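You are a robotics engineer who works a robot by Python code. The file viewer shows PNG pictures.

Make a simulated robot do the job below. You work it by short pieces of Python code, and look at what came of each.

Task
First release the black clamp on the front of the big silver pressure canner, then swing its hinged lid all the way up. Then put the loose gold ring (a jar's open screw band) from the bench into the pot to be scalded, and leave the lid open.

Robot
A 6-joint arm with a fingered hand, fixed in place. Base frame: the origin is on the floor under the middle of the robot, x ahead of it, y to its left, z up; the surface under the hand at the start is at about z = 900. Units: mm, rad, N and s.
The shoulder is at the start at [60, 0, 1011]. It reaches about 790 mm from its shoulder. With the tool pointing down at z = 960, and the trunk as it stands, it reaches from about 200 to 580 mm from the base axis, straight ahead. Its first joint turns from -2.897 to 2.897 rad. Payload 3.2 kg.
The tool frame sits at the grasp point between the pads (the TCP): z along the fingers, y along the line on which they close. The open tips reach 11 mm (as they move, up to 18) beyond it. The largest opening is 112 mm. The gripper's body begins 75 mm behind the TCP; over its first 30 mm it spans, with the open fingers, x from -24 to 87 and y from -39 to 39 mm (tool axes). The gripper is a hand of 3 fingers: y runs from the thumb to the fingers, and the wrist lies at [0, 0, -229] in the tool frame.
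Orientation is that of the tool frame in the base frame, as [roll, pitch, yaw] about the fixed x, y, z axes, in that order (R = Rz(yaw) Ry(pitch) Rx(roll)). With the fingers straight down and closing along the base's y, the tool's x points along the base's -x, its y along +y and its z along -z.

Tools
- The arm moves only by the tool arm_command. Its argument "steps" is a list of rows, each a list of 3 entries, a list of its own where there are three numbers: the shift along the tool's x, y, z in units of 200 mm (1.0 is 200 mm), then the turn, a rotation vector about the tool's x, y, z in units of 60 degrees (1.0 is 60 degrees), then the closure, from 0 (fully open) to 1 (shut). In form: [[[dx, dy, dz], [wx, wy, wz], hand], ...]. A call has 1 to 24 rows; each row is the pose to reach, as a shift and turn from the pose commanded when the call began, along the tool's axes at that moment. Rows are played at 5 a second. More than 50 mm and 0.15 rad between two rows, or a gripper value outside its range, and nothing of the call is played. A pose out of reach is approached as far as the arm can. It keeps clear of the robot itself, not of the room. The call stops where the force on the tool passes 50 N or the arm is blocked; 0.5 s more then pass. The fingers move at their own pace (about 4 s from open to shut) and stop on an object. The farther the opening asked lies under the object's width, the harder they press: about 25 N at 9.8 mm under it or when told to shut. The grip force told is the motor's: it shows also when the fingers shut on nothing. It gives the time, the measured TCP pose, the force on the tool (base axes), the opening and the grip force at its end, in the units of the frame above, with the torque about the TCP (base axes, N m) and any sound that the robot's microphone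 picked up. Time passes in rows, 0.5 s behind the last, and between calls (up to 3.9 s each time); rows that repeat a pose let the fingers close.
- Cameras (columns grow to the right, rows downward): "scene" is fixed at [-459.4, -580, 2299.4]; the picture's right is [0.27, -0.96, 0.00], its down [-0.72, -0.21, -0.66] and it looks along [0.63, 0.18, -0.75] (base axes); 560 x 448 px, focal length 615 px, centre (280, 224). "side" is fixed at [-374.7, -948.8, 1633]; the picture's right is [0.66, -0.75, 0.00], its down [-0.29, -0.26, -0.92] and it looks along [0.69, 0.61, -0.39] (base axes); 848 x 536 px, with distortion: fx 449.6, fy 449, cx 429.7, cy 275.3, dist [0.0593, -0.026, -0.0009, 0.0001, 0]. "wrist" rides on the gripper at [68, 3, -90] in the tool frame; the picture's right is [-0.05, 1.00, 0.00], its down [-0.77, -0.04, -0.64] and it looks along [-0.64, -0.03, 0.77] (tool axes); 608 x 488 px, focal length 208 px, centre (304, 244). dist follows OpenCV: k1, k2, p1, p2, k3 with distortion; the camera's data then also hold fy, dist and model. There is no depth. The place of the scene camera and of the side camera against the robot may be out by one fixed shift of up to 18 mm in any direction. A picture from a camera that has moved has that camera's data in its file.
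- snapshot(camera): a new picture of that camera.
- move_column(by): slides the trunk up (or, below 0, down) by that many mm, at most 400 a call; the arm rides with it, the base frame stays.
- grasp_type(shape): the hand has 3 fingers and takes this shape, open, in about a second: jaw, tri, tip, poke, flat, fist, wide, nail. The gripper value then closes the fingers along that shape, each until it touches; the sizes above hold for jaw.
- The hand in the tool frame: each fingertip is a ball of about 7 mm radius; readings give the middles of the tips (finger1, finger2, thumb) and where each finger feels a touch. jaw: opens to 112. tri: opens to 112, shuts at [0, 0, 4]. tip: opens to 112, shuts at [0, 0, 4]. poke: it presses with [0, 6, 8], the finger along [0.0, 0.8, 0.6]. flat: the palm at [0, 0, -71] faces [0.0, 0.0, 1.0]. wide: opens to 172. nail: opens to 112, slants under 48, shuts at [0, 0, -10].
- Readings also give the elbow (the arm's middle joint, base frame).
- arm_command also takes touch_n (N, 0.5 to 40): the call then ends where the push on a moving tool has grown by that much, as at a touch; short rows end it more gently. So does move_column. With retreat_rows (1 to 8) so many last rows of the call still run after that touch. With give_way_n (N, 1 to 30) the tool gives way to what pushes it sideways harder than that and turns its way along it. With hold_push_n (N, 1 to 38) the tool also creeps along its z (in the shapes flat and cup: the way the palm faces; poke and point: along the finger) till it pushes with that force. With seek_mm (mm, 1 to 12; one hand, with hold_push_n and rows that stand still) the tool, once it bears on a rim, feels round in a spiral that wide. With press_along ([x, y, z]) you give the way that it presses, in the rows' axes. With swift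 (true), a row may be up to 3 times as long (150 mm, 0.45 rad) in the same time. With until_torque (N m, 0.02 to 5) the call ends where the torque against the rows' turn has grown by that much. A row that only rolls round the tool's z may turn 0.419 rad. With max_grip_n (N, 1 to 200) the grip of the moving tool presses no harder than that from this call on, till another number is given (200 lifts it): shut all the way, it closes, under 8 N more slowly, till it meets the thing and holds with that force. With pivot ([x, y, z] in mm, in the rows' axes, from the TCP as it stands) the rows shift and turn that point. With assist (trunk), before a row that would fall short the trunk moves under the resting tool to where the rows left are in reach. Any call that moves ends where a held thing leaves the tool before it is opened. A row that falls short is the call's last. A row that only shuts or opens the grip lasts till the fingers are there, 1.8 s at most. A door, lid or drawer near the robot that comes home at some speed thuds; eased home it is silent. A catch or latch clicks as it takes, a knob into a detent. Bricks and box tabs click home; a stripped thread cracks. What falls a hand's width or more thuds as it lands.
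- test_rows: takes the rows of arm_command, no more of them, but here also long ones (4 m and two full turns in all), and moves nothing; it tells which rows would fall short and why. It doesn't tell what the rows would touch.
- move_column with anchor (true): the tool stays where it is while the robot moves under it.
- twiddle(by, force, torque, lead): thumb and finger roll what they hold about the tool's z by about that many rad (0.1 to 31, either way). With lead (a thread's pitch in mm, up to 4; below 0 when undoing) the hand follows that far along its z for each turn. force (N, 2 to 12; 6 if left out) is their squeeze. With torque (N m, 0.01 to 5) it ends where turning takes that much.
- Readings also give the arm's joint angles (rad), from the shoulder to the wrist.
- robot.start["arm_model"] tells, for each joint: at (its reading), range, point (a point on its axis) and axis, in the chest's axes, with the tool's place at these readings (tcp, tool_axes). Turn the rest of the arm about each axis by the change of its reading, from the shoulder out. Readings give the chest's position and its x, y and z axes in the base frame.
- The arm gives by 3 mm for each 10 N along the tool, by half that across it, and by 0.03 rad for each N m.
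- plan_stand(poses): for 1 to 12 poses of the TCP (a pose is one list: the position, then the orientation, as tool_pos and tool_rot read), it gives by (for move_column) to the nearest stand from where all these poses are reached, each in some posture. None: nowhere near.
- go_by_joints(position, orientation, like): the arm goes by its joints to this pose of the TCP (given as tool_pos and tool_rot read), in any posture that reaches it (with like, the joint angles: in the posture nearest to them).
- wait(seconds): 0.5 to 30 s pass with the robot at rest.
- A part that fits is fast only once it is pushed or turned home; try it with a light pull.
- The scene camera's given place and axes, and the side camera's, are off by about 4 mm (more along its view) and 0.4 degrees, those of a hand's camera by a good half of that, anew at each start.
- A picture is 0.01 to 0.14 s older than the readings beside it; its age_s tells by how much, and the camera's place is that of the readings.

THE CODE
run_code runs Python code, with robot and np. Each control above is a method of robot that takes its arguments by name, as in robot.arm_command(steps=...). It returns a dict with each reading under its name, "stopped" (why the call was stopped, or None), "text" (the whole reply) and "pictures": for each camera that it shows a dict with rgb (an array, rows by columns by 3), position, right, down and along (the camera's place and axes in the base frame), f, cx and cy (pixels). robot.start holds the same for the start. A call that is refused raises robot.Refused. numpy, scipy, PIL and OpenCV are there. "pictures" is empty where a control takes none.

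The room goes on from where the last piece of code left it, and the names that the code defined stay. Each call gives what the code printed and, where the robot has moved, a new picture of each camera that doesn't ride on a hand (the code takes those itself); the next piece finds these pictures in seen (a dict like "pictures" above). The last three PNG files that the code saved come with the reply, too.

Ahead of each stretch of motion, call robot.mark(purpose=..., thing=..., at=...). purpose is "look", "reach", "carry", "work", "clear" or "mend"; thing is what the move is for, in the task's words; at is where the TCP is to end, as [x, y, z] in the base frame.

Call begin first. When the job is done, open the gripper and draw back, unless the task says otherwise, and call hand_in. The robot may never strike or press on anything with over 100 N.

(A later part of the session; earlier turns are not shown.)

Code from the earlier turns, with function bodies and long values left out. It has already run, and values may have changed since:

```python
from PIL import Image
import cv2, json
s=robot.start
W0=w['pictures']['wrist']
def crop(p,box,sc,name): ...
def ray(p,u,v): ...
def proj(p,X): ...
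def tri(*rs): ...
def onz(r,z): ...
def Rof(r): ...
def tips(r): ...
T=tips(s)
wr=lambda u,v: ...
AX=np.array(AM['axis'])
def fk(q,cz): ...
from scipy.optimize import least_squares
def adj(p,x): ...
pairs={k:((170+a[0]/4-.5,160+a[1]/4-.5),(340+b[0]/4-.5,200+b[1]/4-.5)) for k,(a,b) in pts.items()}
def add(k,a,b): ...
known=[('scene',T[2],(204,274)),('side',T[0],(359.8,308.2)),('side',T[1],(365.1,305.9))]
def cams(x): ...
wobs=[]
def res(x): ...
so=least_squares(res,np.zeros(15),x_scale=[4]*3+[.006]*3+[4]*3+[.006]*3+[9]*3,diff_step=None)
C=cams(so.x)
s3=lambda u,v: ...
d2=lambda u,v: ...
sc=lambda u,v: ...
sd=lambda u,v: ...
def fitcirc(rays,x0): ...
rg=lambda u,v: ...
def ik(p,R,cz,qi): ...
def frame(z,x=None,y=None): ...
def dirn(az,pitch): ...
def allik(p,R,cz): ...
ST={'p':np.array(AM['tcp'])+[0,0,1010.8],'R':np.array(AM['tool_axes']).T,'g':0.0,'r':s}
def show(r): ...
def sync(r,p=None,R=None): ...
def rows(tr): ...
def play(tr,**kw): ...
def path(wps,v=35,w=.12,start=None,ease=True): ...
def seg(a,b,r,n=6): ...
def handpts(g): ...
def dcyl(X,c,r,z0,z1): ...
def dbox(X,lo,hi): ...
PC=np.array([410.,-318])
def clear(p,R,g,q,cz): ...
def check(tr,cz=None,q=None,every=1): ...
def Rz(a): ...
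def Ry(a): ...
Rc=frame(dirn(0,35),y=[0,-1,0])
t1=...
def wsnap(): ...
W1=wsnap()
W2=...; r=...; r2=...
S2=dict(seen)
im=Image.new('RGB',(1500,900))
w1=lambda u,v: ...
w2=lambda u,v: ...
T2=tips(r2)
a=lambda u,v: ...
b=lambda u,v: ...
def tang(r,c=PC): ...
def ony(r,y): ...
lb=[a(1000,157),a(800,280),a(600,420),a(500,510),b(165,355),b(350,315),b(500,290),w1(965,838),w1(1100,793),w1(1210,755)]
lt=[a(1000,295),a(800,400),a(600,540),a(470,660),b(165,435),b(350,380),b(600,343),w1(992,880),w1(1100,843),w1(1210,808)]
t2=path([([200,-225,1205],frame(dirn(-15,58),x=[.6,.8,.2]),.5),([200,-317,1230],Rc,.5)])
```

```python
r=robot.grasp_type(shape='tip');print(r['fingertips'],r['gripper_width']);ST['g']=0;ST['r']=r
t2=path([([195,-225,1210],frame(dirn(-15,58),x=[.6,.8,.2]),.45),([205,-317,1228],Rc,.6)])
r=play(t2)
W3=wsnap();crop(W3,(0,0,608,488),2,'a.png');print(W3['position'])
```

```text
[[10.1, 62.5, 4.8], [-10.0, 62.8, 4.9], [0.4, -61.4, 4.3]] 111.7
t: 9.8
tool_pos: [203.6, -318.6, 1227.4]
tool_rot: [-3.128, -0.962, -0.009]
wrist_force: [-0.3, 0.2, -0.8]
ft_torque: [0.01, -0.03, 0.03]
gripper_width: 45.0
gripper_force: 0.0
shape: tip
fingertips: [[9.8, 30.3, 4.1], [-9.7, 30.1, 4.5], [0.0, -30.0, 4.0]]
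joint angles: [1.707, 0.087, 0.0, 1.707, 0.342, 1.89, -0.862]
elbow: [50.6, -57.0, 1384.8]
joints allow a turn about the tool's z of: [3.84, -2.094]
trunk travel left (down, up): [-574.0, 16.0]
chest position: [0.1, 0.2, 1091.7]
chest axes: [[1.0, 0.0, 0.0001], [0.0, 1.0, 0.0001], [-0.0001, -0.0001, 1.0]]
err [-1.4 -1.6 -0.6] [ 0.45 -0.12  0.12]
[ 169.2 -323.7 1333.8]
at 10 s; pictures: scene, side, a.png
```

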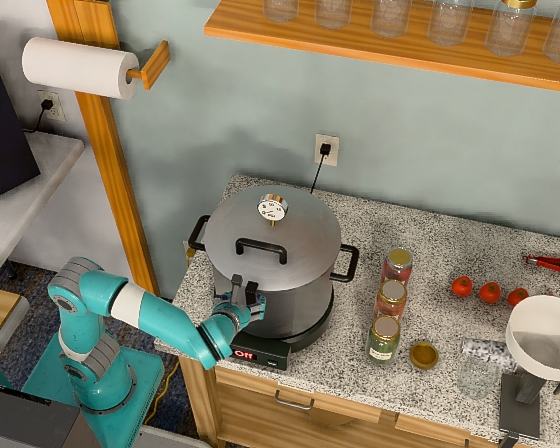

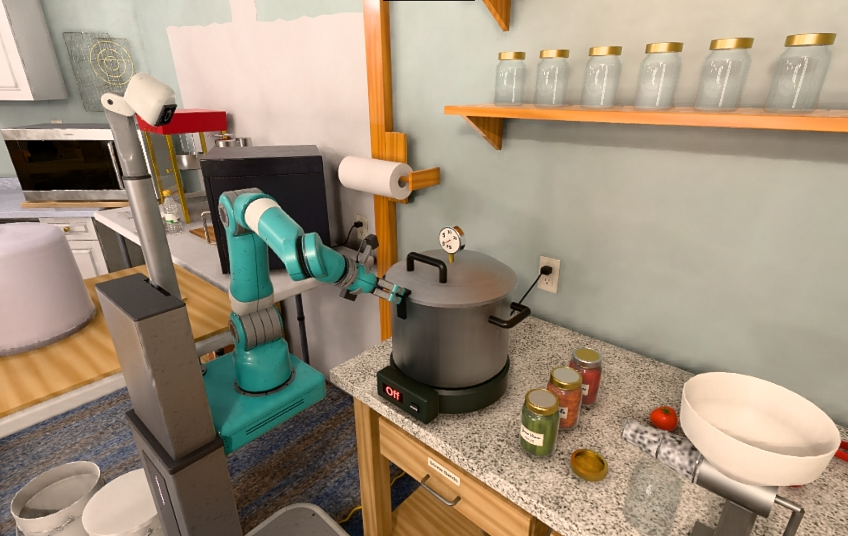

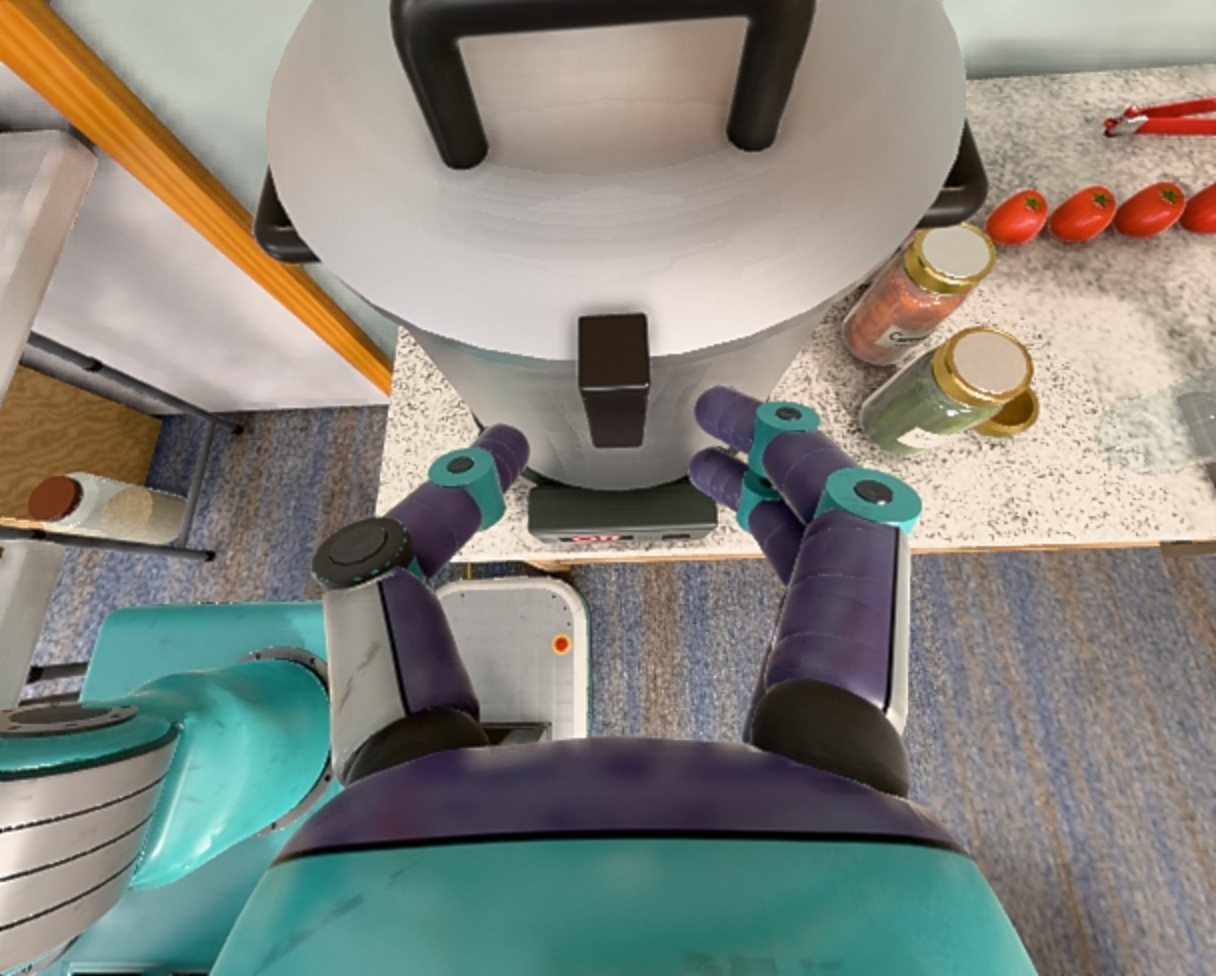

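```python
w3=lambda u,v:ray(W3,u/2-.5,v/2-.5)
known+=[('scene',T2[1],(176.1,264.0)),('side',T2[1],(358.6,276.8)),('side',T2[0],(353.0,276.0)),('side',T2[2],(337.5,292.3))]
wobs[:]=[(k,*w3(*uv)) for k,uv in {'clamp top back L':(578,317),'clamp top back R':(646,313),'clamp top front L':(580,390),'clamp top front R':(650,387),'clamp bot L':(593,448),'clamp bot R':(643,446),'handle foot L':(464,151),'handle foot R':(751,134),'green lid':(989,363),'orange lid':(955,250),'tomato':(1016,217),'off':(597,539)}.items()]+[('corner front',*w2(468,45))]
so=least_squares(res,so.x,x_scale=[4]*3+[.006]*3+[4]*3+[.006]*3+[9]*3);print(so.cost)
C=cams(so.x);WO={k:(o,d) for k,o,d in wobs}
for k,(a_,b_) in pairs.items(): print(k,*tri(ray(C['scene'],*a_),ray(C['side'],*b_),*([WO[k]]*4 if k in WO else [])))
for uv in[(580,390),(650,387),(578,317),(646,313)]: print(onz(w3(*uv),1209),onz(w3(*uv),1211))
print('lid front',onz(w3(570,359),1196),onz(w3(660,355),1196), 'bot',onz(w3(618,447),1147))
PV=np.array([239,-318,1150.])
G=np.array([239.5,-318,1197])-Rc[:,2]*4
tr=[(PV+Ry(-a_)@(G-PV),Ry(-a_)@Rc,1) for a_ in range(0,100,8)]
q=check(tr)
crop(W3,(260,130,360,240),9,'a.png')
```

```text
36.166604608165294
clamp bot R [ 238.55 -332.47 1153.62] [1.3, 3.4, 1.1, 1.1, 1.1, 1.1]
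clamp bot L [ 241.07 -309.57 1148.5 ] [1.6, 0.6, 0.5, 0.5, 0.5, 0.5]
clamp top front R [ 235.44 -332.78 1213.88] [1.3, 3.5, 0.6, 0.6, 0.6, 0.6]
clamp top front L [ 236.85 -310.39 1211.86] [0.0, 1.5, 0.4, 0.4, 0.4, 0.4]
clamp top back R [ 262.27 -332.92 1214.76] [1.1, 2.0, 0.7, 0.7, 0.7, 0.7]
clamp top back L [ 262.4  -310.18 1214.44] [2.4, 0.6, 0.7, 0.7, 0.7, 0.7]
handle foot R [ 321.89 -371.3  1227.65] [0.8, 0.5, 0.1, 0.1, 0.1, 0.1]
handle foot L [ 318.9  -273.38 1230.21] [2.5, 0.8, 0.5, 0.5, 0.5, 0.5]
handle cor R [ 324.85 -367.23 1265.77] [1.1, 1.1]
handle cor L [ 323.12 -271.79 1265.41] [0.5, 0.5]
gauge foot [ 411.79 -320.62 1234.4 ] [1.4, 1.4]
gauge ctr [ 404.93 -320.   1292.08] [0.2, 0.2]
ring top [ 368.4  -730.77  912.46] [0.7, 0.7]
green lid [ 349.65 -621.61 1023.89] [1.0, 1.0, 0.5, 0.5, 0.5, 0.5]
orange lid [ 460.98 -621.41 1024.54] [0.8, 0.5, 0.1, 0.1, 0.1, 0.1]
red lid [ 570.87 -620.16 1024.09] [0.1, 0.1]
off [ 230.36 -295.49  936.96] [1.5, 1.4, 0.7, 0.7, 0.7, 0.7]
box bot R [ 231.87 -403.55  905.48] [0.7, 0.7]
side handle front [ 370.44 -516.88 1150.94] [0.4, 0.4]
side handle back [ 460.03 -512.4  1152.1 ] [0.0, 0.0]
plug [ 860.47 -346.91 1081.27] [0.7, 0.7]
corner front [218.68 -48.7  891.11] [3.5, 1.5, 1.2, 1.2, 1.2, 1.2]
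elbow [ 111.09  -61.79 1303.14] [0.2, 0.2]
shoulder [  45.4   -53.89 1015.33] [0.7, 0.7]
shelf [ 643.74  -97.99 1569.22] [0.9, 0.9]
tomato [ 601.32 -802.03  920.94] [0.6, 0.2, 0.2, 0.2, 0.2, 0.2]
[ 238.81 -310.25 1209.  ] [ 237.7  -310.46 1211.  ]
[ 238.71 -333.59 1209.  ] [ 237.6  -333.43 1211.  ]
[ 267.49 -309.77 1209.  ] [ 265.92 -310.   1211.  ]
[ 267.65 -333.73 1209.  ] [ 266.07 -333.57 1211.  ]
lid front [ 259.29 -305.16 1196.  ] [ 259.1  -339.06 1196.  ] bot [ 242.11 -321.56 1147.  ]
0 [ 236. -318. 1199.] [ 1.61  0.09  1.81  0.46  1.69 -0.81] dq0.20 e0 {'pot': 8, 'lid': -5, 'clamp': -14}
1 [ 229. -318. 1198.] [ 1.68  0.12  1.89  0.55  1.77 -0.98] dq0.18 e0 {'pot': 15, 'lid': 2, 'clamp': -12}
2 [ 223. -318. 1197.] [ 1.74  0.16  1.95  0.61  1.86 -1.16] dq0.18 e0 {'pot': 22, 'lid': 10, 'clamp': -5}
3 [ 216. -318. 1194.] [ 1.78  0.22  2.01  0.64  1.97 -1.34] dq0.18 e0 {'lid': 17, 'clamp': 3}
4 [ 211. -318. 1190.] [ 1.81  0.3   2.06  0.64  2.1  -1.53] dq0.19 e0 {'lid': 24, 'clamp': 10}
5 [ 205. -318. 1186.] [ 1.82  0.39  2.1   0.61  2.25 -1.73] dq0.20 e0 {'clamp': 15}
6 [ 201. -318. 1181.] [ 1.82  0.48  2.13  0.54  2.43 -1.96] dq0.23 e0 {'clamp': 18}
7 [ 197. -318. 1175.] [ 1.81  0.59  2.15  0.39  2.67 -2.25] dq0.29 e0 {'clamp': 21}
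8 [ 193. -318. 1169.] [ 1.79  0.65  2.17  0.24  2.86 -2.5 ] dq0.25 e12 {'clamp': 23}
9 [ 191. -318. 1163.] [ 1.78  0.67  2.2   0.27  2.86 -2.53] dq0.03 e38 {}
10 [ 190. -318. 1156.] [ 1.78  0.69  2.23  0.29  2.86 -2.55] dq0.02 e64 {}
11 [ 190. -318. 1149.] [ 1.77  0.71  2.24  0.31  2.86 -2.56] dq0.02 e91 {}
12 [ 190. -318. 1142.] [ 1.76  0.73  2.25  0.33  2.86 -2.56] dq0.02 e117 {}
at 10 s; pictures: a.png
```

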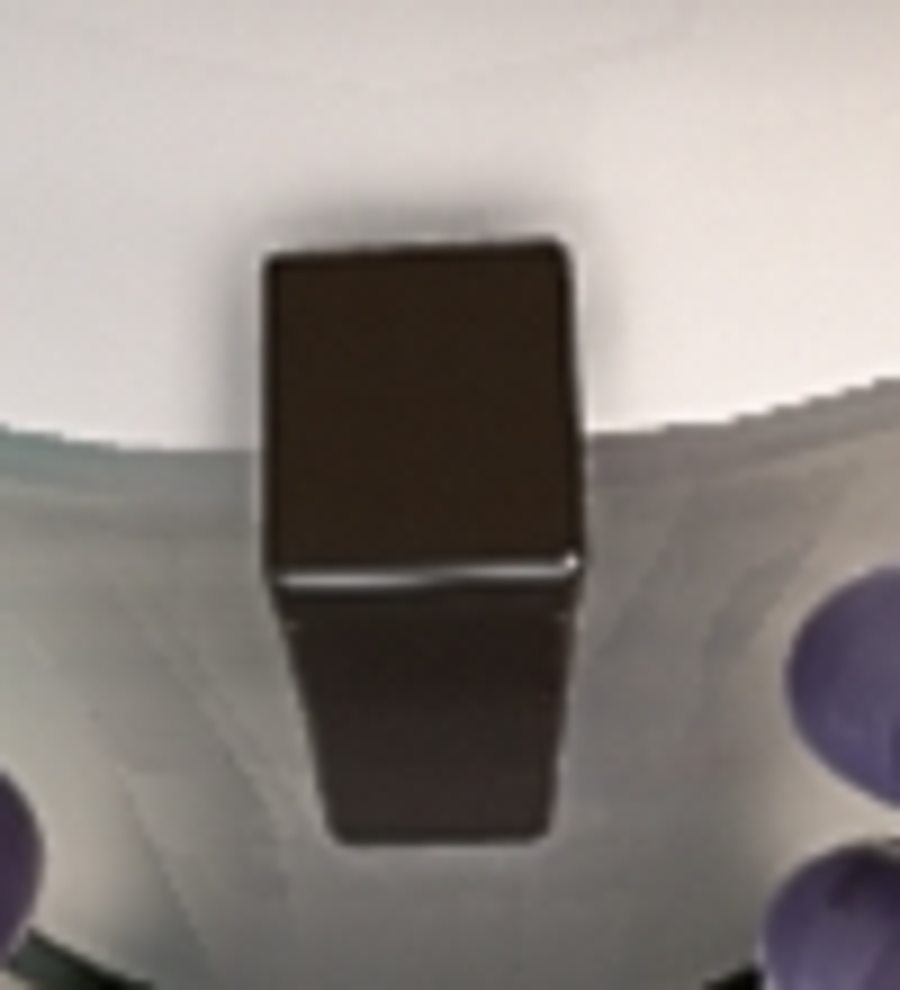

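```python
r3=ST['r'];print((proj(W3,tips(r3))+.5)*2,(proj(W0,tips(s))+.5)*2)
im=Image.new('RGB',(1600,1000))
for j,(W,rr) in enumerate([(W3,r3),(W0,s)]):
    I=np.array(Image.fromarray(W['rgb']).crop((150,170,470,270)).resize((1600,500),Image.BICUBIC))
    for X in tips(rr):
        u,v=(proj(W,X)[0]+.5-[150,170])*5;dd=(X-W['position'])@W['along']
        cv2.circle(I,(int(u),int(v)),int(7*208.4/dd*5),(255,0,0),1)
    im.paste(Image.fromarray(I),(0,500*j))
im.save('a.png')
```

```text
[[719.31 428.16]
 [710.17 485.62]
 [496.65 467.94]] [[852.94 420.03]
 [829.63 480.2 ]
 [387.77 467.64]]
at 10 s; pictures: a.png
```

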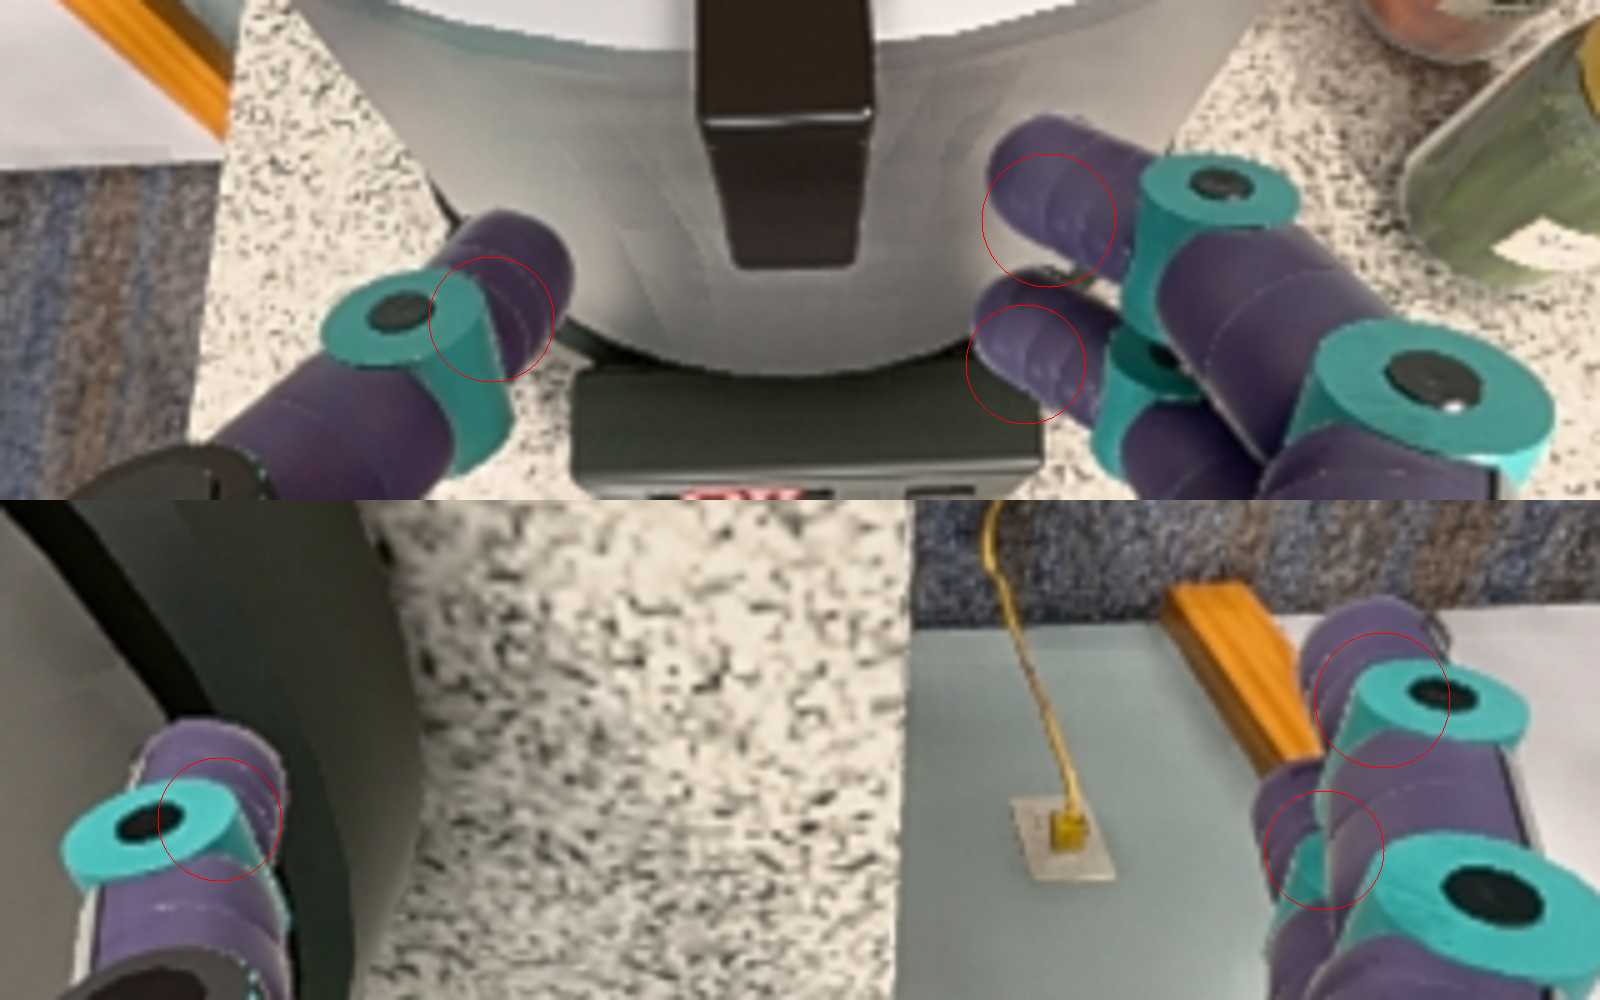

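```python
def wadj(W,x):
    M=np.c_[W['right'],W['down'],W['along']];return adj(W,np.r_[M@x[:3],M@x[3:6]])
h=lambda u,v:(u/2-.5,v/2-.5)
OBS={k:[('scene',a_),('side',b_)] for k,(a_,b_) in pairs.items()}
WS={'W0':W0,'W1':W1,'W2':W2,'W3':W3}
for k,uv in {'clamp top back L':(578,317),'clamp top back R':(646,313),'clamp top front L':(580,390),'clamp top front R':(650,387),'clamp bot L':(593,448),'clamp bot R':(643,446),'handle foot L':(464,151),'handle foot R':(751,134),'green lid':(989,363),'orange lid':(955,250),'tomato':(1016,217),'off':(597,539)}.items(): OBS[k].append(('W3',h(*uv)))
OBS['corner front']+=[('W2',h(468,45)),('W1',h(468,43))]
OBS['corner back']=[('W0',h(648,717)),('W2',h(1172,172)),('scene',(702/3-.5,521/3-.5))]
OBS['clamp bot L'].append(('W2',(250+23.2-.5,300+29.4-.5)))
OBS['plug'].append(('W2',(440+680/7-.5,220+275/7-.5)))
OBS['outlet TL']=[('W2',(440+937/7-.5,220+288/7-.5)),('scene',(948/3-.5,401/3-.5)),('side',(340+802/4-.5,200+222/4-.5))]
c5=lambda u,v:(150+u/5-.5,170+(v%500)/5-.5)
T3=tips(r3)
KN=list(known)+[('W3',T3[0],c5(1051,177)),('W3',T3[1],c5(1032,324)),('W3',T3[2],c5(512,272)),('W0',T[0],c5(1370,665)),('W0',T[1],c5(1315,817)),('W0',T[2],c5(210,785))]
names=list(OBS)
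def allc(x):
    D=cams(x[:15]);D.update({k:wadj(W,x[15:21]) for k,W in WS.items()});return D
def bundle():
    names=list(OBS)
    def res2(x):
        D=allc(x);X=dict(zip(names,x[21:].reshape(-1,3)));r=[]
        for k in names:
            for c,uv in OBS[k]: r+=list((proj(D[c],X[k])[0]-uv)/(1.0 if c[0]=='W' else .5))
        for c,Y,uv in KN: r+=list((proj(D[c],Y)[0]-uv)/(2 if c[0]=='W' else .6))
        r+=list(np.cross(X['elbow']-np.array([125,-16.4,1300.9]),AX[1])/2.5)+list(np.cross(X['shoulder']-np.array([60,0,1010.9]),AX[1])/2.5)
        r+=[(X['corner front'][2]-X['corner back'][2])/1.5,(X['green lid'][2]-X['red lid'][2])/1.5]
        r+=list(x[:3]/4)+list(x[6:9]/4)+list(x[3:6]/.006)+list(x[9:12]/.006)+list(x[12:15]/9)+list(x[15:18]/2.5)+list(x[18:21]/.004)
        return np.array(r)
    D=allc(np.r_[so.x,np.zeros(6)])
    x0=np.r_[so.x,np.zeros(6),np.concatenate([tri(*[ray(D[c],*uv) for c,uv in OBS[k]])[0] for k in names])]
    o=least_squares(res2,x0,x_scale='jac',loss='soft_l1',f_scale=1.5,max_nfev=30)
    return o.x,dict(zip(names,o.x[21:].reshape(-1,3))),o.cost
BX,X,cost=bundle();print(cost,BX[15:18],BX[18:21]*57.3)
D=allc(BX);C=D
for k,v in X.items(): print(k,v)
w3=lambda u,v:ray(D['W3'],u/2-.5,v/2-.5);w1=lambda u,v:ray(D['W1'],u/2-.5,v/2-.5)
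a=lambda u,v:ray(D['W2'],250+u/10-.5,300+v/10-.5)
b=lambda u,v:ray(D['W2'],440+u/7-.5,220+v/7-.5)
for uv in[(232,300),(303,300),(262,690),(340,690),(270,287)]: print('clamp',ony(a(*uv),-309))
lb=[a(1000,157),a(800,280),a(600,420),a(500,510),b(165,355),b(350,315),b(500,290),w1(965,838),w1(1100,793),w1(1210,755)]
lt=[a(1000,295),a(800,400),a(600,540),a(470,660),b(165,435),b(350,380),b(600,343),w1(992,880),w1(1100,843),w1(1210,808),w3(570,359),w3(660,355),w3(267,130),w3(966,100),w3(400,316)]
for L in(lb,lt):
    def f(x):
        th=np.linspace(0,2*np.pi,6000);Q=np.c_[x[0]+x[3]*np.cos(th),x[1]+x[3]*np.sin(th),x[2]+0*th]
        return [np.linalg.norm(np.cross(Q-o,d),axis=1).min() for o,d in L]+[(x[0]-410)/3,(x[1]+320)/3]
    o=least_squares(f,[410,-318,1188,158]);print(o.x,o.fun)
```

```text
31.130876189808752 [-0.23  4.05 -0.26] [-0.18  0.09 -0.04]
clamp bot R [ 233.94 -332.1  1153.57]
clamp bot L [ 235.67 -310.15 1149.99]
clamp top front R [ 231.61 -332.82 1212.87]
clamp top front L [ 232.59 -310.51 1211.65]
clamp top back R [ 258.46 -332.82 1213.67]
clamp top back L [ 258.51 -310.12 1213.5 ]
handle foot R [ 318.55 -371.32 1226.03]
handle foot L [ 316.29 -272.87 1228.16]
handle cor R [ 320.96 -368.05 1265.31]
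handle cor L [ 319.59 -273.01 1265.35]
gauge foot [ 407.53 -321.85 1234.44]
gauge ctr [ 400.88 -321.43 1291.72]
ring top [ 362.95 -728.68  912.41]
green lid [ 345.03 -620.48 1024.15]
orange lid [ 455.3  -620.67 1024.33]
red lid [ 564.87 -619.92 1024.07]
off [ 225.05 -295.3   940.47]
box bot R [ 228.35 -402.37  906.84]
side handle front [ 365.57 -516.72 1150.61]
side handle back [ 454.92 -512.64 1151.75]
plug [ 856.11 -348.85 1081.13]
corner front [217.13 -51.9  895.9 ]
elbow [ 110.37  -62.36 1302.51]
shoulder [  45.92  -51.91 1014.02]
shelf [ 640.41 -102.25 1568.4 ]
tomato [ 594.17 -800.7   920.57]
corner back [864.69 -52.6  896.09]
outlet TL [ 874.64 -315.38 1117.37]
clamp [ 234.7  -309.   1151.08]
clamp [ 243.17 -309.   1152.63]
clamp [ 232.44 -309.   1193.56]
clamp [ 240.67 -309.   1195.25]
clamp [ 239.45 -309.   1150.32]
[ 409.07 -320.33 1191.38  161.01] [ 0.5   0.1   0.12  0.04  0.05  0.43  0.11  0.36  0.09  0.14 -0.31 -0.11]
[ 411.05 -321.22 1199.1   159.86] [ 0.33  0.38  0.33  0.65  0.21  0.81  0.47  1.23  0.51  0.84  0.14  0.13
  1.1   0.06  0.79  0.35 -0.41]
at 10 s; pictures: none, as the robot has not moved
```

```python
PC[:]=[410,-321]
Rg=frame(dirn(0,48),y=[0,-1,0])
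G=np.array([241,-321.4,1204])-Rg[:,2]*4
robot.mark(purpose='reach',thing='black clamp',at=list(G))
tr=path([(G,Rg,.62)],v=15,w=.08)
tr+=[(G,Rg,1.0)]
r=play(tr,max_grip_n=15)
print(tips(r))
W4=wsnap();crop(W4,(150,120,460,330),4,'a.png')
```

```text
t: 12.5
tool_pos: [238.7, -320.2, 1206.6]
tool_rot: [-3.139, -0.739, -0.005]
wrist_force: [0.5, 1.0, -0.1]
ft_torque: [0.01, -0.01, -0.01]
gripper_width: 20.9
gripper_force: 15.3
shape: tip
fingertips: [[9.4, 15.1, 4.3], [-9.7, 15.3, 3.0], [0.1, -19.5, 2.7]]
touch: [[9.8, 10.4, 3.8], [-10.7, 9.6, 4.2], [-0.4, -14.1, 2.3]]
joint angles: [1.496, 0.087, 0.0, 1.641, 0.237, 1.684, -0.559]
elbow: [64.4, -58.7, 1382.9]
joints allow a turn about the tool's z of: [3.491, -2.443]
trunk travel left (down, up): [-574.0, 16.0]
chest position: [0.3, 0.4, 1091.6]
chest axes: [[1.0, 0.0, -0.0001], [0.0, 1.0, -0.0001], [0.0001, 0.0001, 1.0]]
err [ 0.38  1.2  -0.37] [ 0.11 -0.34 -0.19]
[[ 248.49 -335.34 1209.72]
 [ 233.5  -335.47 1197.82]
 [ 240.66 -300.7  1204.71]]
at 13 s; pictures: scene, side, a.png
```

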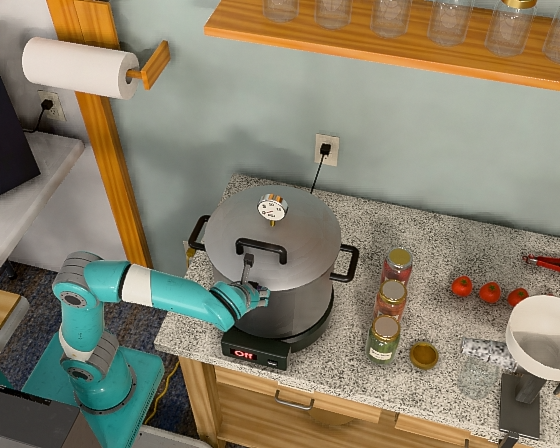

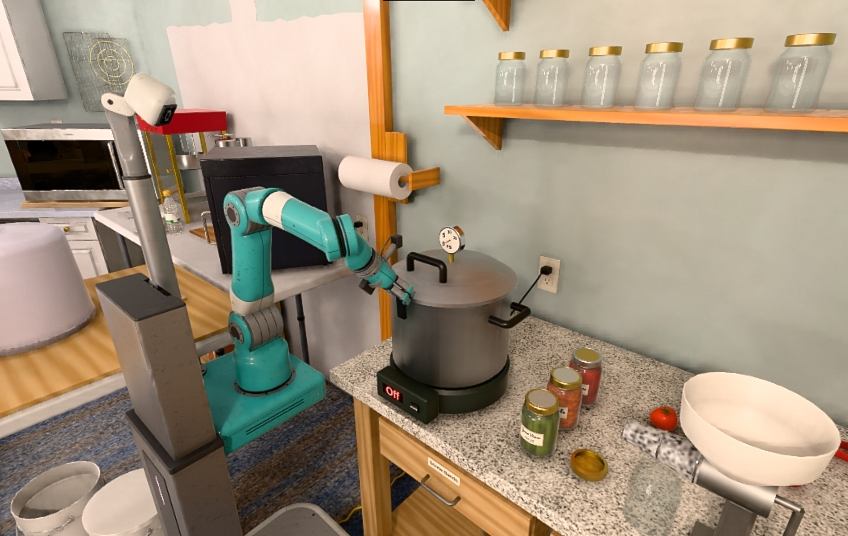

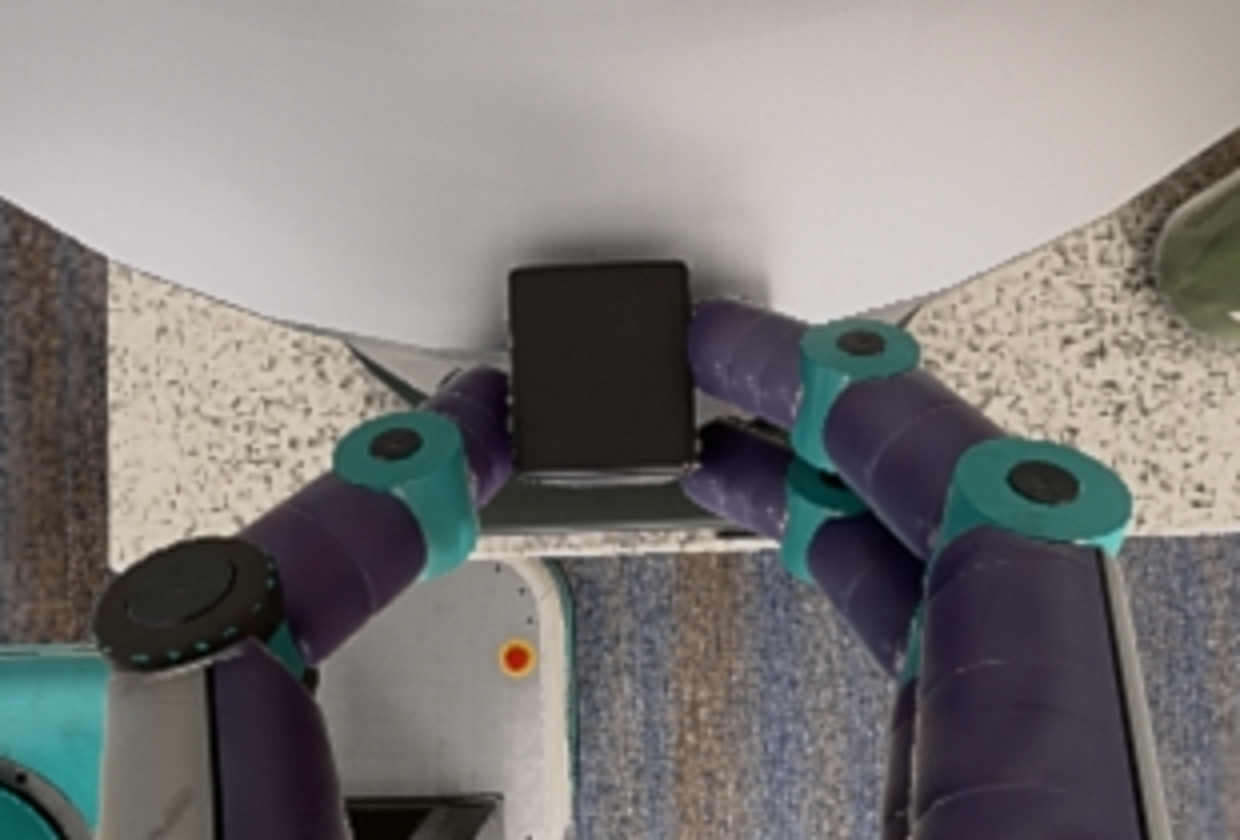

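```python
PV=np.array([236,-321.4,1152.])
arc=lambda a_:(PV+Ry(-a_)@(G-PV),Ry(-a_)@Rg,1.0)
robot.mark(purpose='work',thing='black clamp',at=list(arc(70)[0]))
r=play([arc(a_) for a_ in(3,8,14,20,26,30)],touch_n=15)
W5=wsnap();crop(W5,(150,80,460,330),4,'a.png')
crop(robot.snapshot(camera='side')['pictures']['side'],(350,250,450,340),10,'b.png')
```

```text
t: 14.2
tool_pos: [211.9, -321.2, 1199.6]
tool_rot: [-3.115, -1.261, -0.025]
wrist_force: [2.8, 1.9, 0.4]
ft_torque: [-0.01, 0.02, 0.01]
gripper_width: 20.9
gripper_force: 14.2
shape: tip
fingertips: [[9.4, 15.1, 4.3], [-9.7, 15.3, 3.0], [-0.7, -17.7, 3.1]]
touch: [[10.0, 9.5, 4.3], [-10.5, 9.3, 4.9], [0.0, -13.7, 3.3]]
joint angles: [1.775, 0.185, 0.0, 1.932, 0.583, 1.922, -1.192]
elbow: [42.2, -88.3, 1374.5]
joints allow a turn about the tool's z of: [4.189, -1.745]
trunk travel left (down, up): [-574.0, 16.0]
chest position: [0.8, -0.6, 1091.1]
chest axes: [[1.0, 0.0002, -0.0005], [-0.0002, 1.0, 0.0], [0.0005, 0.0, 1.0]]
err [ 1.37  0.2  -1.17] [ 0.46 -0.26  0.02]
at 14 s; pictures: scene, side, a.png, b.png
```

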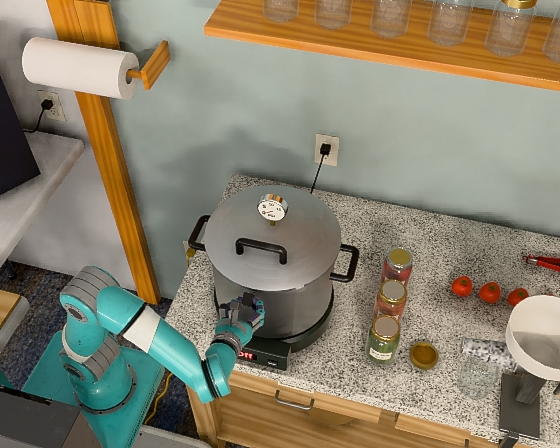

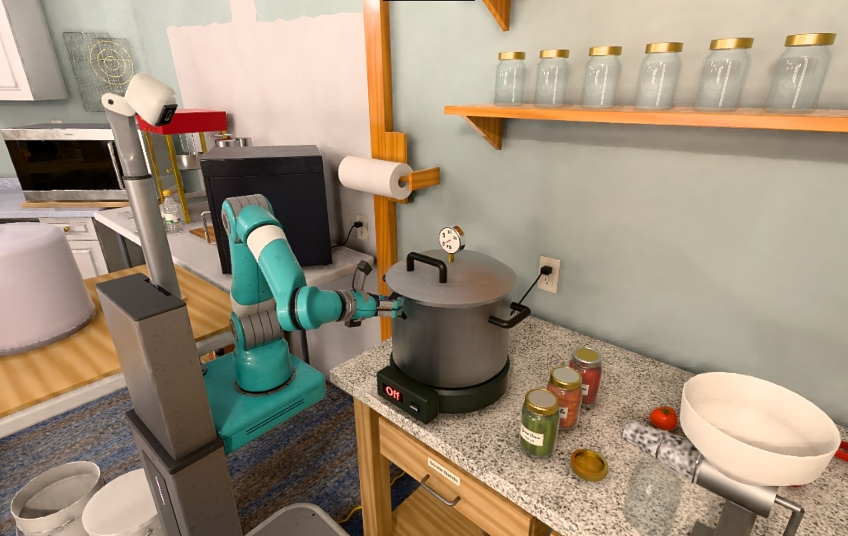

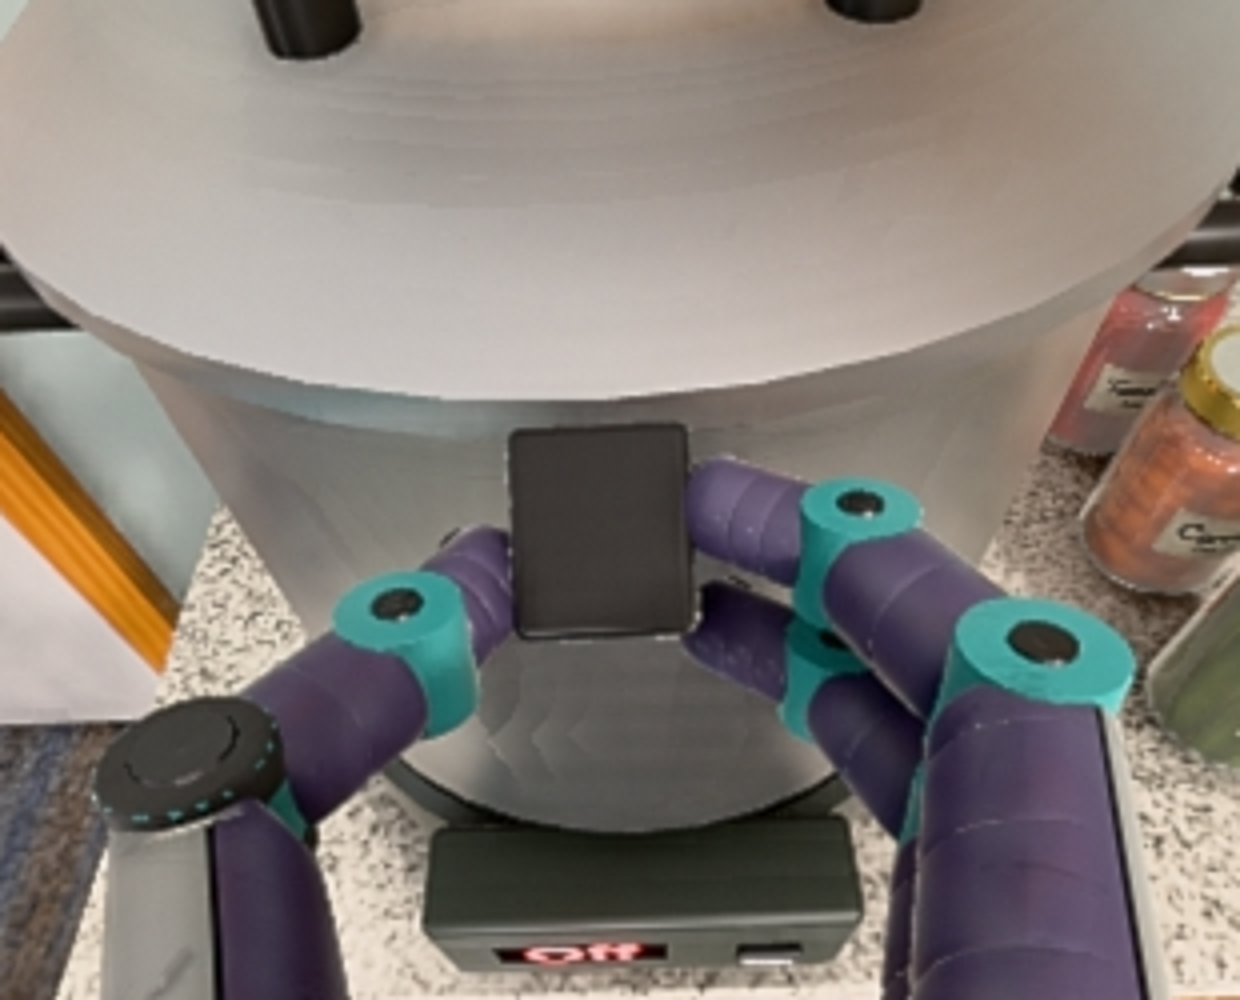

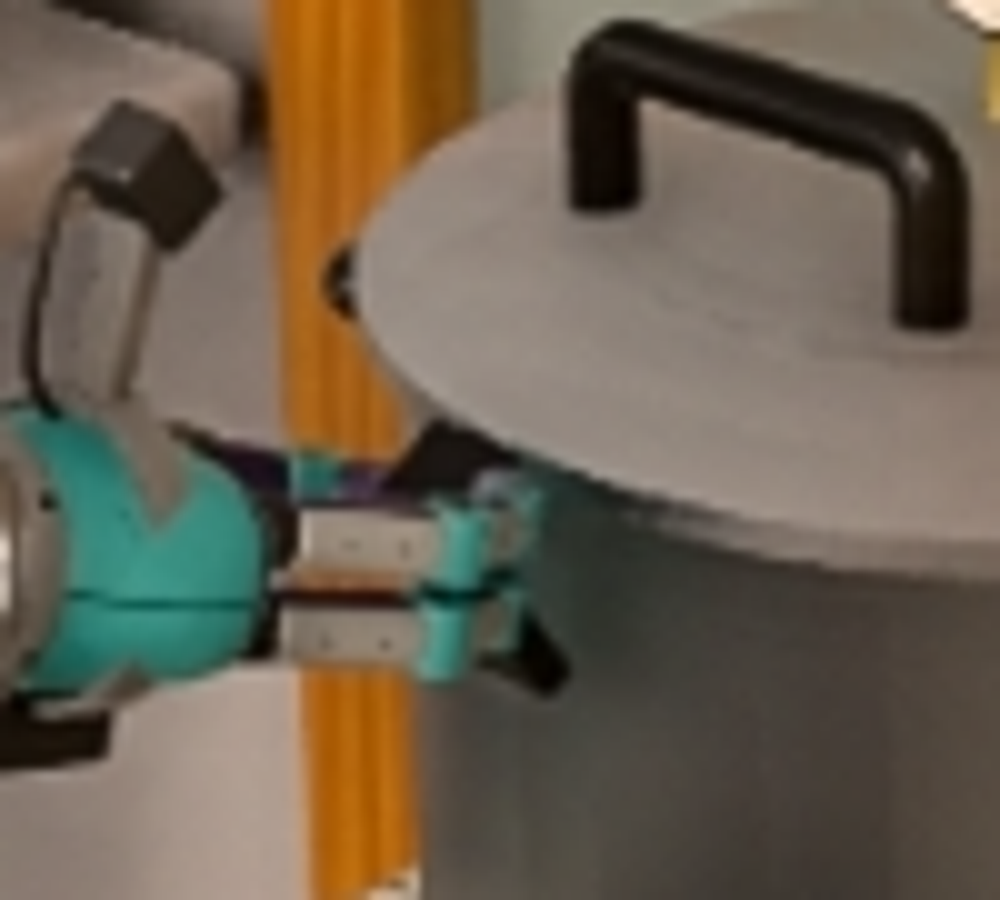

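```python
S5=dict(seen);r5=ST['r']
TH=np.array([241,-321.4,1204])
def arc2(a_):
    Rh=Ry(-min(a_,66))@Rg
    return (PV+Ry(-a_)@(TH-PV)-Rh[:,2]*4+[0,.7,0],Rh,1.0)
tr=[arc2(a_) for a_ in(35,41,47,53,58,62,66,70,74,78,82,86,90)]
tt=robot.test_rows(steps=rows(tr))['text'];print(tt)
if tt.startswith('every'):
    r=play(tr,touch_n=6,max_grip_n=12)
    W6=wsnap();crop(W6,(150,80,460,330),4,'a.png')
    crop(robot.snapshot(camera='side')['pictures']['side'],(330,260,450,370),9,'b.png')
    d=tips(r)[2]-PV;print('angle',np.degrees(np.arctan2(-d[0],d[2])+np.arctan2(5,52)))
```

```text
every row is in reach
fingertips at the last pose, as now bent (base frame): [[181.0, -337.0, 1167.0], [187.0, -337.0, 1148.0], [183.0, -304.0, 1157.0]]
t: 16.6
tool_pos: [189.6, -321.0, 1175.4]
tool_rot: [0.002, -1.265, 3.132]
wrist_force: [6.6, -0.1, 0.1]
ft_torque: [0.0, 0.04, 0.01]
gripper_width: 20.5
gripper_force: 11.6
shape: tip
fingertips: [[9.4, 15.1, 4.3], [-9.7, 15.3, 3.0], [-0.3, -19.2, 3.3]]
touch: [[10.3, 10.2, 3.2], [-9.7, 10.0, 4.6], [-0.1, -14.5, 2.9]]
joint angles: [1.843, 0.553, 0.0, 2.124, 0.436, 2.571, -2.126]
elbow: [12.4, -176.3, 1325.9]
joints allow a turn about the tool's z of: [5.061, -0.873]
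trunk travel left (down, up): [-575.0, 15.0]
chest position: [1.3, -0.9, 1091.1]
chest axes: [[1.0, -0.0001, -0.0011], [0.0001, 1.0, 0.0003], [0.0011, -0.0003, 1.0]]
stopped in row 9: the force on the tool changed by as much as was asked; the commanded pose now lies on the row's line, as far along as the tool got
err [ 9.4  -0.3  19.64] [-0.03  0.48 -0.44]
angle 66.23614304957457
at 17 s; pictures: scene, side, a.png, b.png
```

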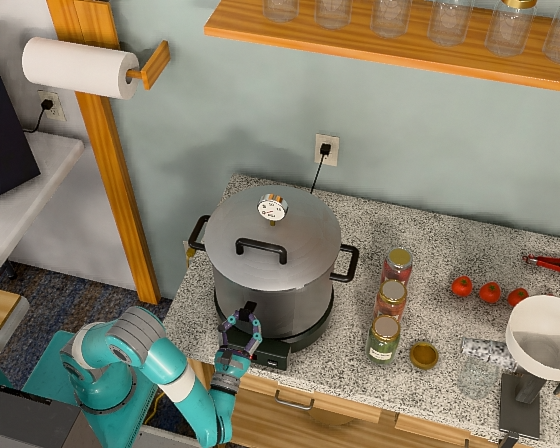

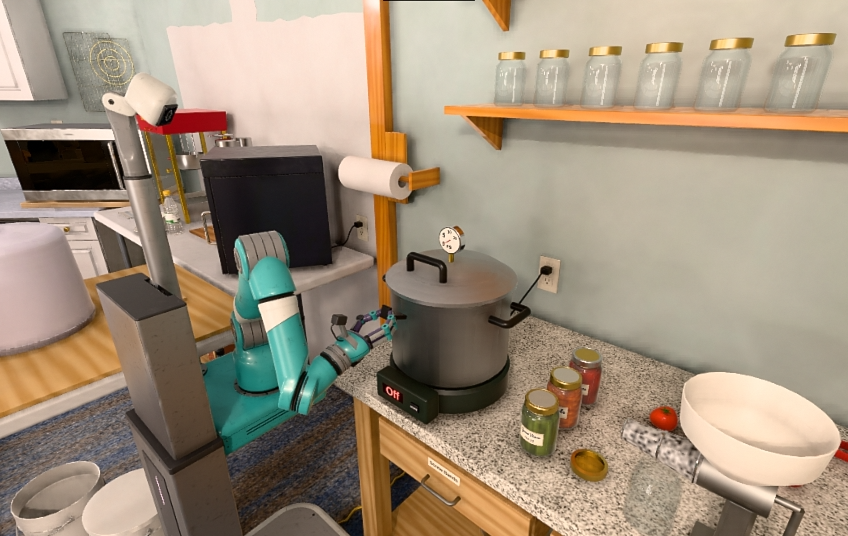

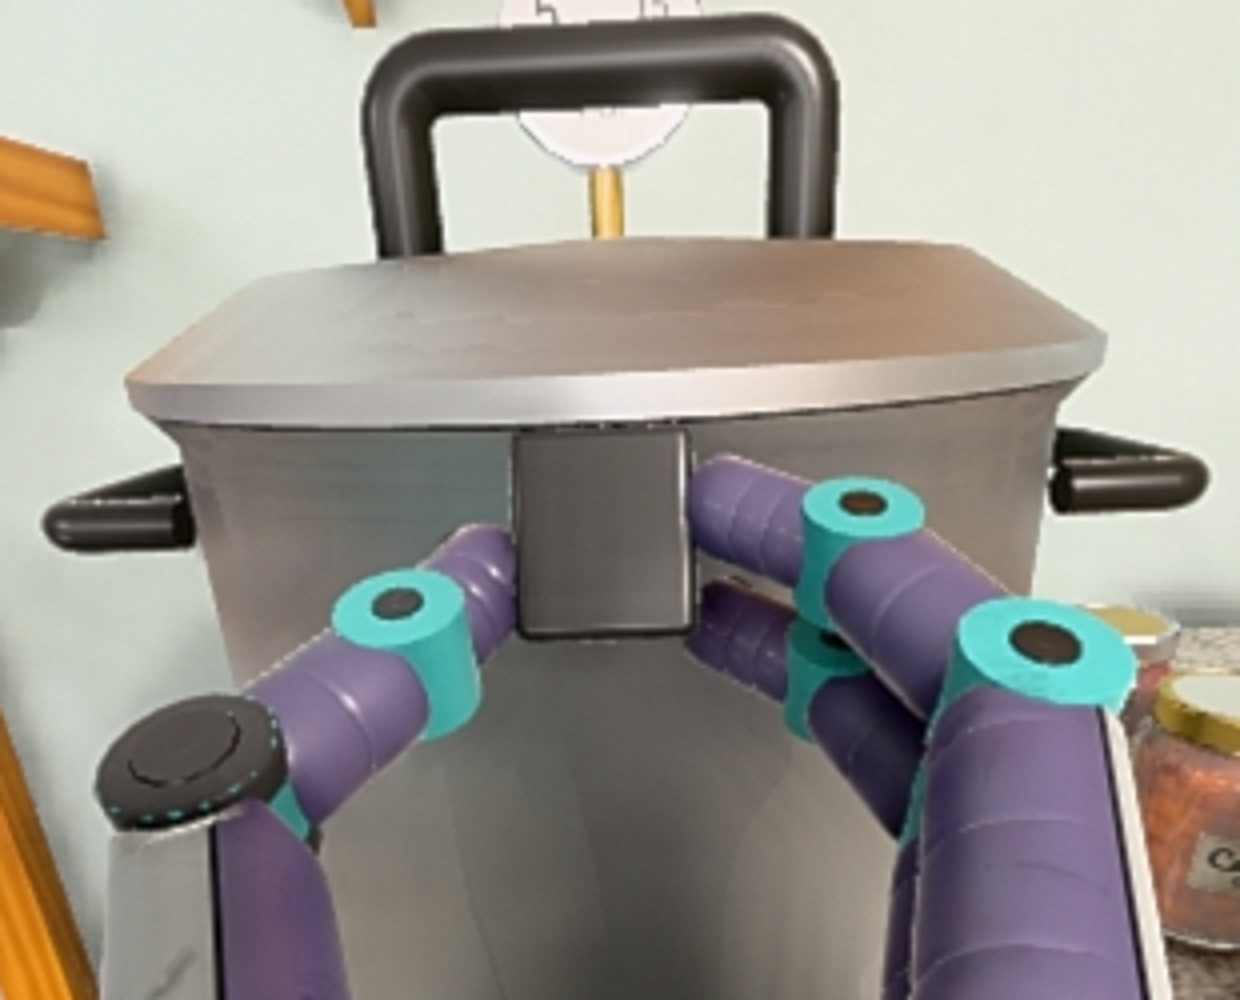

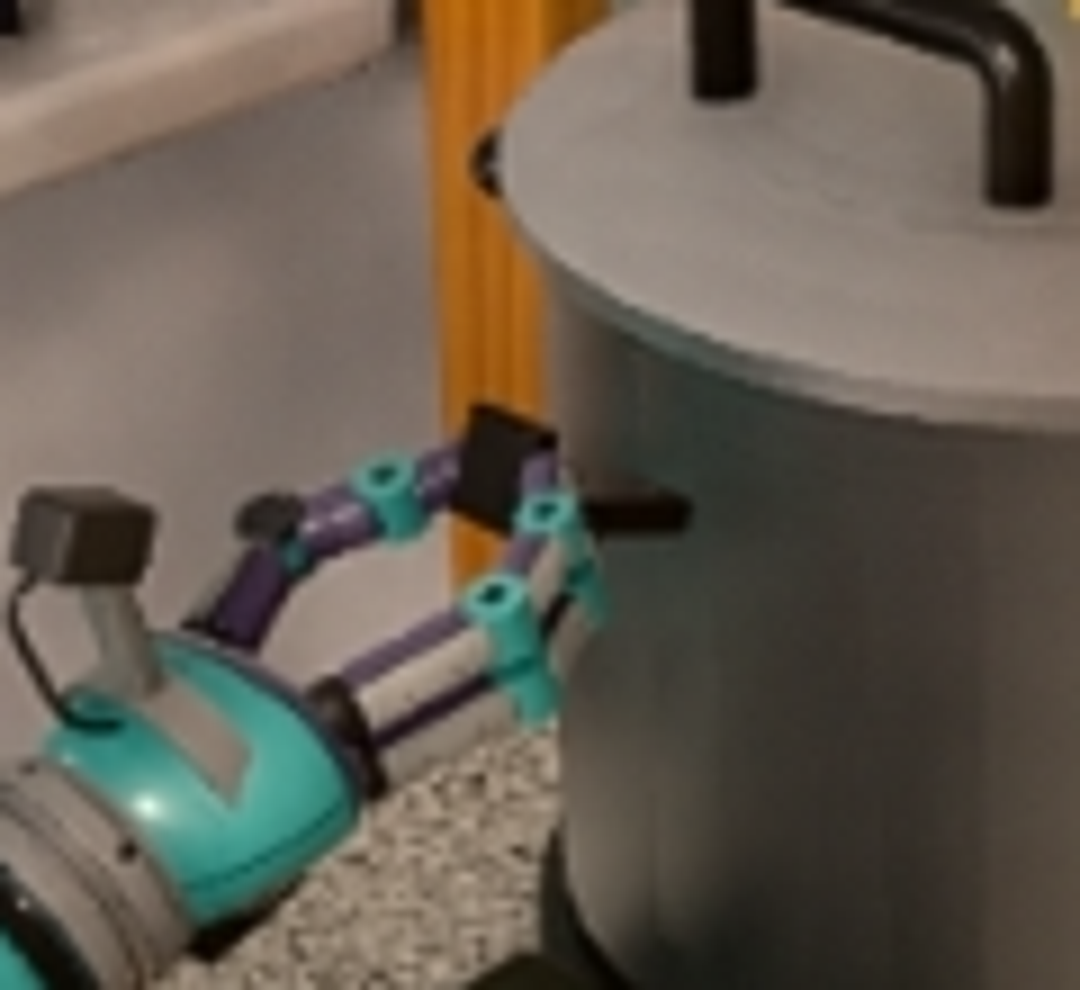

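```python
r6=ST['r']
Rh=ST['R'];p6=ST['p'].copy()
PV2=np.array([236.5,0,1154.])
th=p6+Rh[:,2]*3.5
tr=[]
for a_ in(4,8,12,16,20,24,28):
    d=th-PV2;d[1]=0;tr.append((p6+Ry(-a_)@d*(1-min(a_,8)/8*.02)-d,Rh,1.0))
robot.mark(purpose='work',thing='black clamp',at=list(tr[-1][0]))
r=play(tr,touch_n=8,max_grip_n=8)
d=tips(r)[2]-PV;print('angle',np.degrees(np.arctan2(-d[0],d[2])+np.arctan2(5,52)))
W7=wsnap();crop(W7,(150,80,460,330),4,'a.png')
im=Image.new('RGB',(1400,700))
im.paste(Image.fromarray(W6['rgb']).crop((175,160,225,210)).resize((700,700),Image.BICUBIC),(0,0))
im.paste(Image.fromarray(W6['rgb']).crop((385,150,435,200)).resize((700,700),Image.BICUBIC),(700,0));im.save('c.png')
crop(robot.snapshot(camera='side')['pictures']['side'],(330,260,450,370),9,'b.png')
```

```text
t: 18.4
tool_pos: [182.3, -321.6, 1155.2]
tool_rot: [-0.002, -1.254, 3.138]
wrist_force: [-0.8, 4.0, 0.1]
ft_torque: [-0.02, -0.03, 0.01]
gripper_width: 18.5
gripper_force: 7.9
shape: tip
fingertips: [[9.4, 15.1, 4.3], [-8.9, 8.6, 2.6], [-0.4, -17.6, 3.1]]
touch: [[10.3, 9.7, 3.8], -, [2.3, -14.5, 5.3]]
joint angles: [1.859, 0.627, 0.0, 2.11, 0.379, 2.595, -2.206]
elbow: [3.8, -194.2, 1311.8]
joints allow a turn about the tool's z of: [5.236, -0.698]
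trunk travel left (down, up): [-575.0, 15.0]
chest position: [0.3, 0.3, 1091.2]
chest axes: [[1.0, -0.0002, 0.0001], [0.0002, 1.0, -0.0007], [-0.0001, 0.0007, 1.0]]
heard: click
err [-2.84 -0.6   2.87] [ 0.07 -0.63  0.13]
angle 91.19571193682273
at 18 s; pictures: scene, side, a.png, c.png, b.png
```

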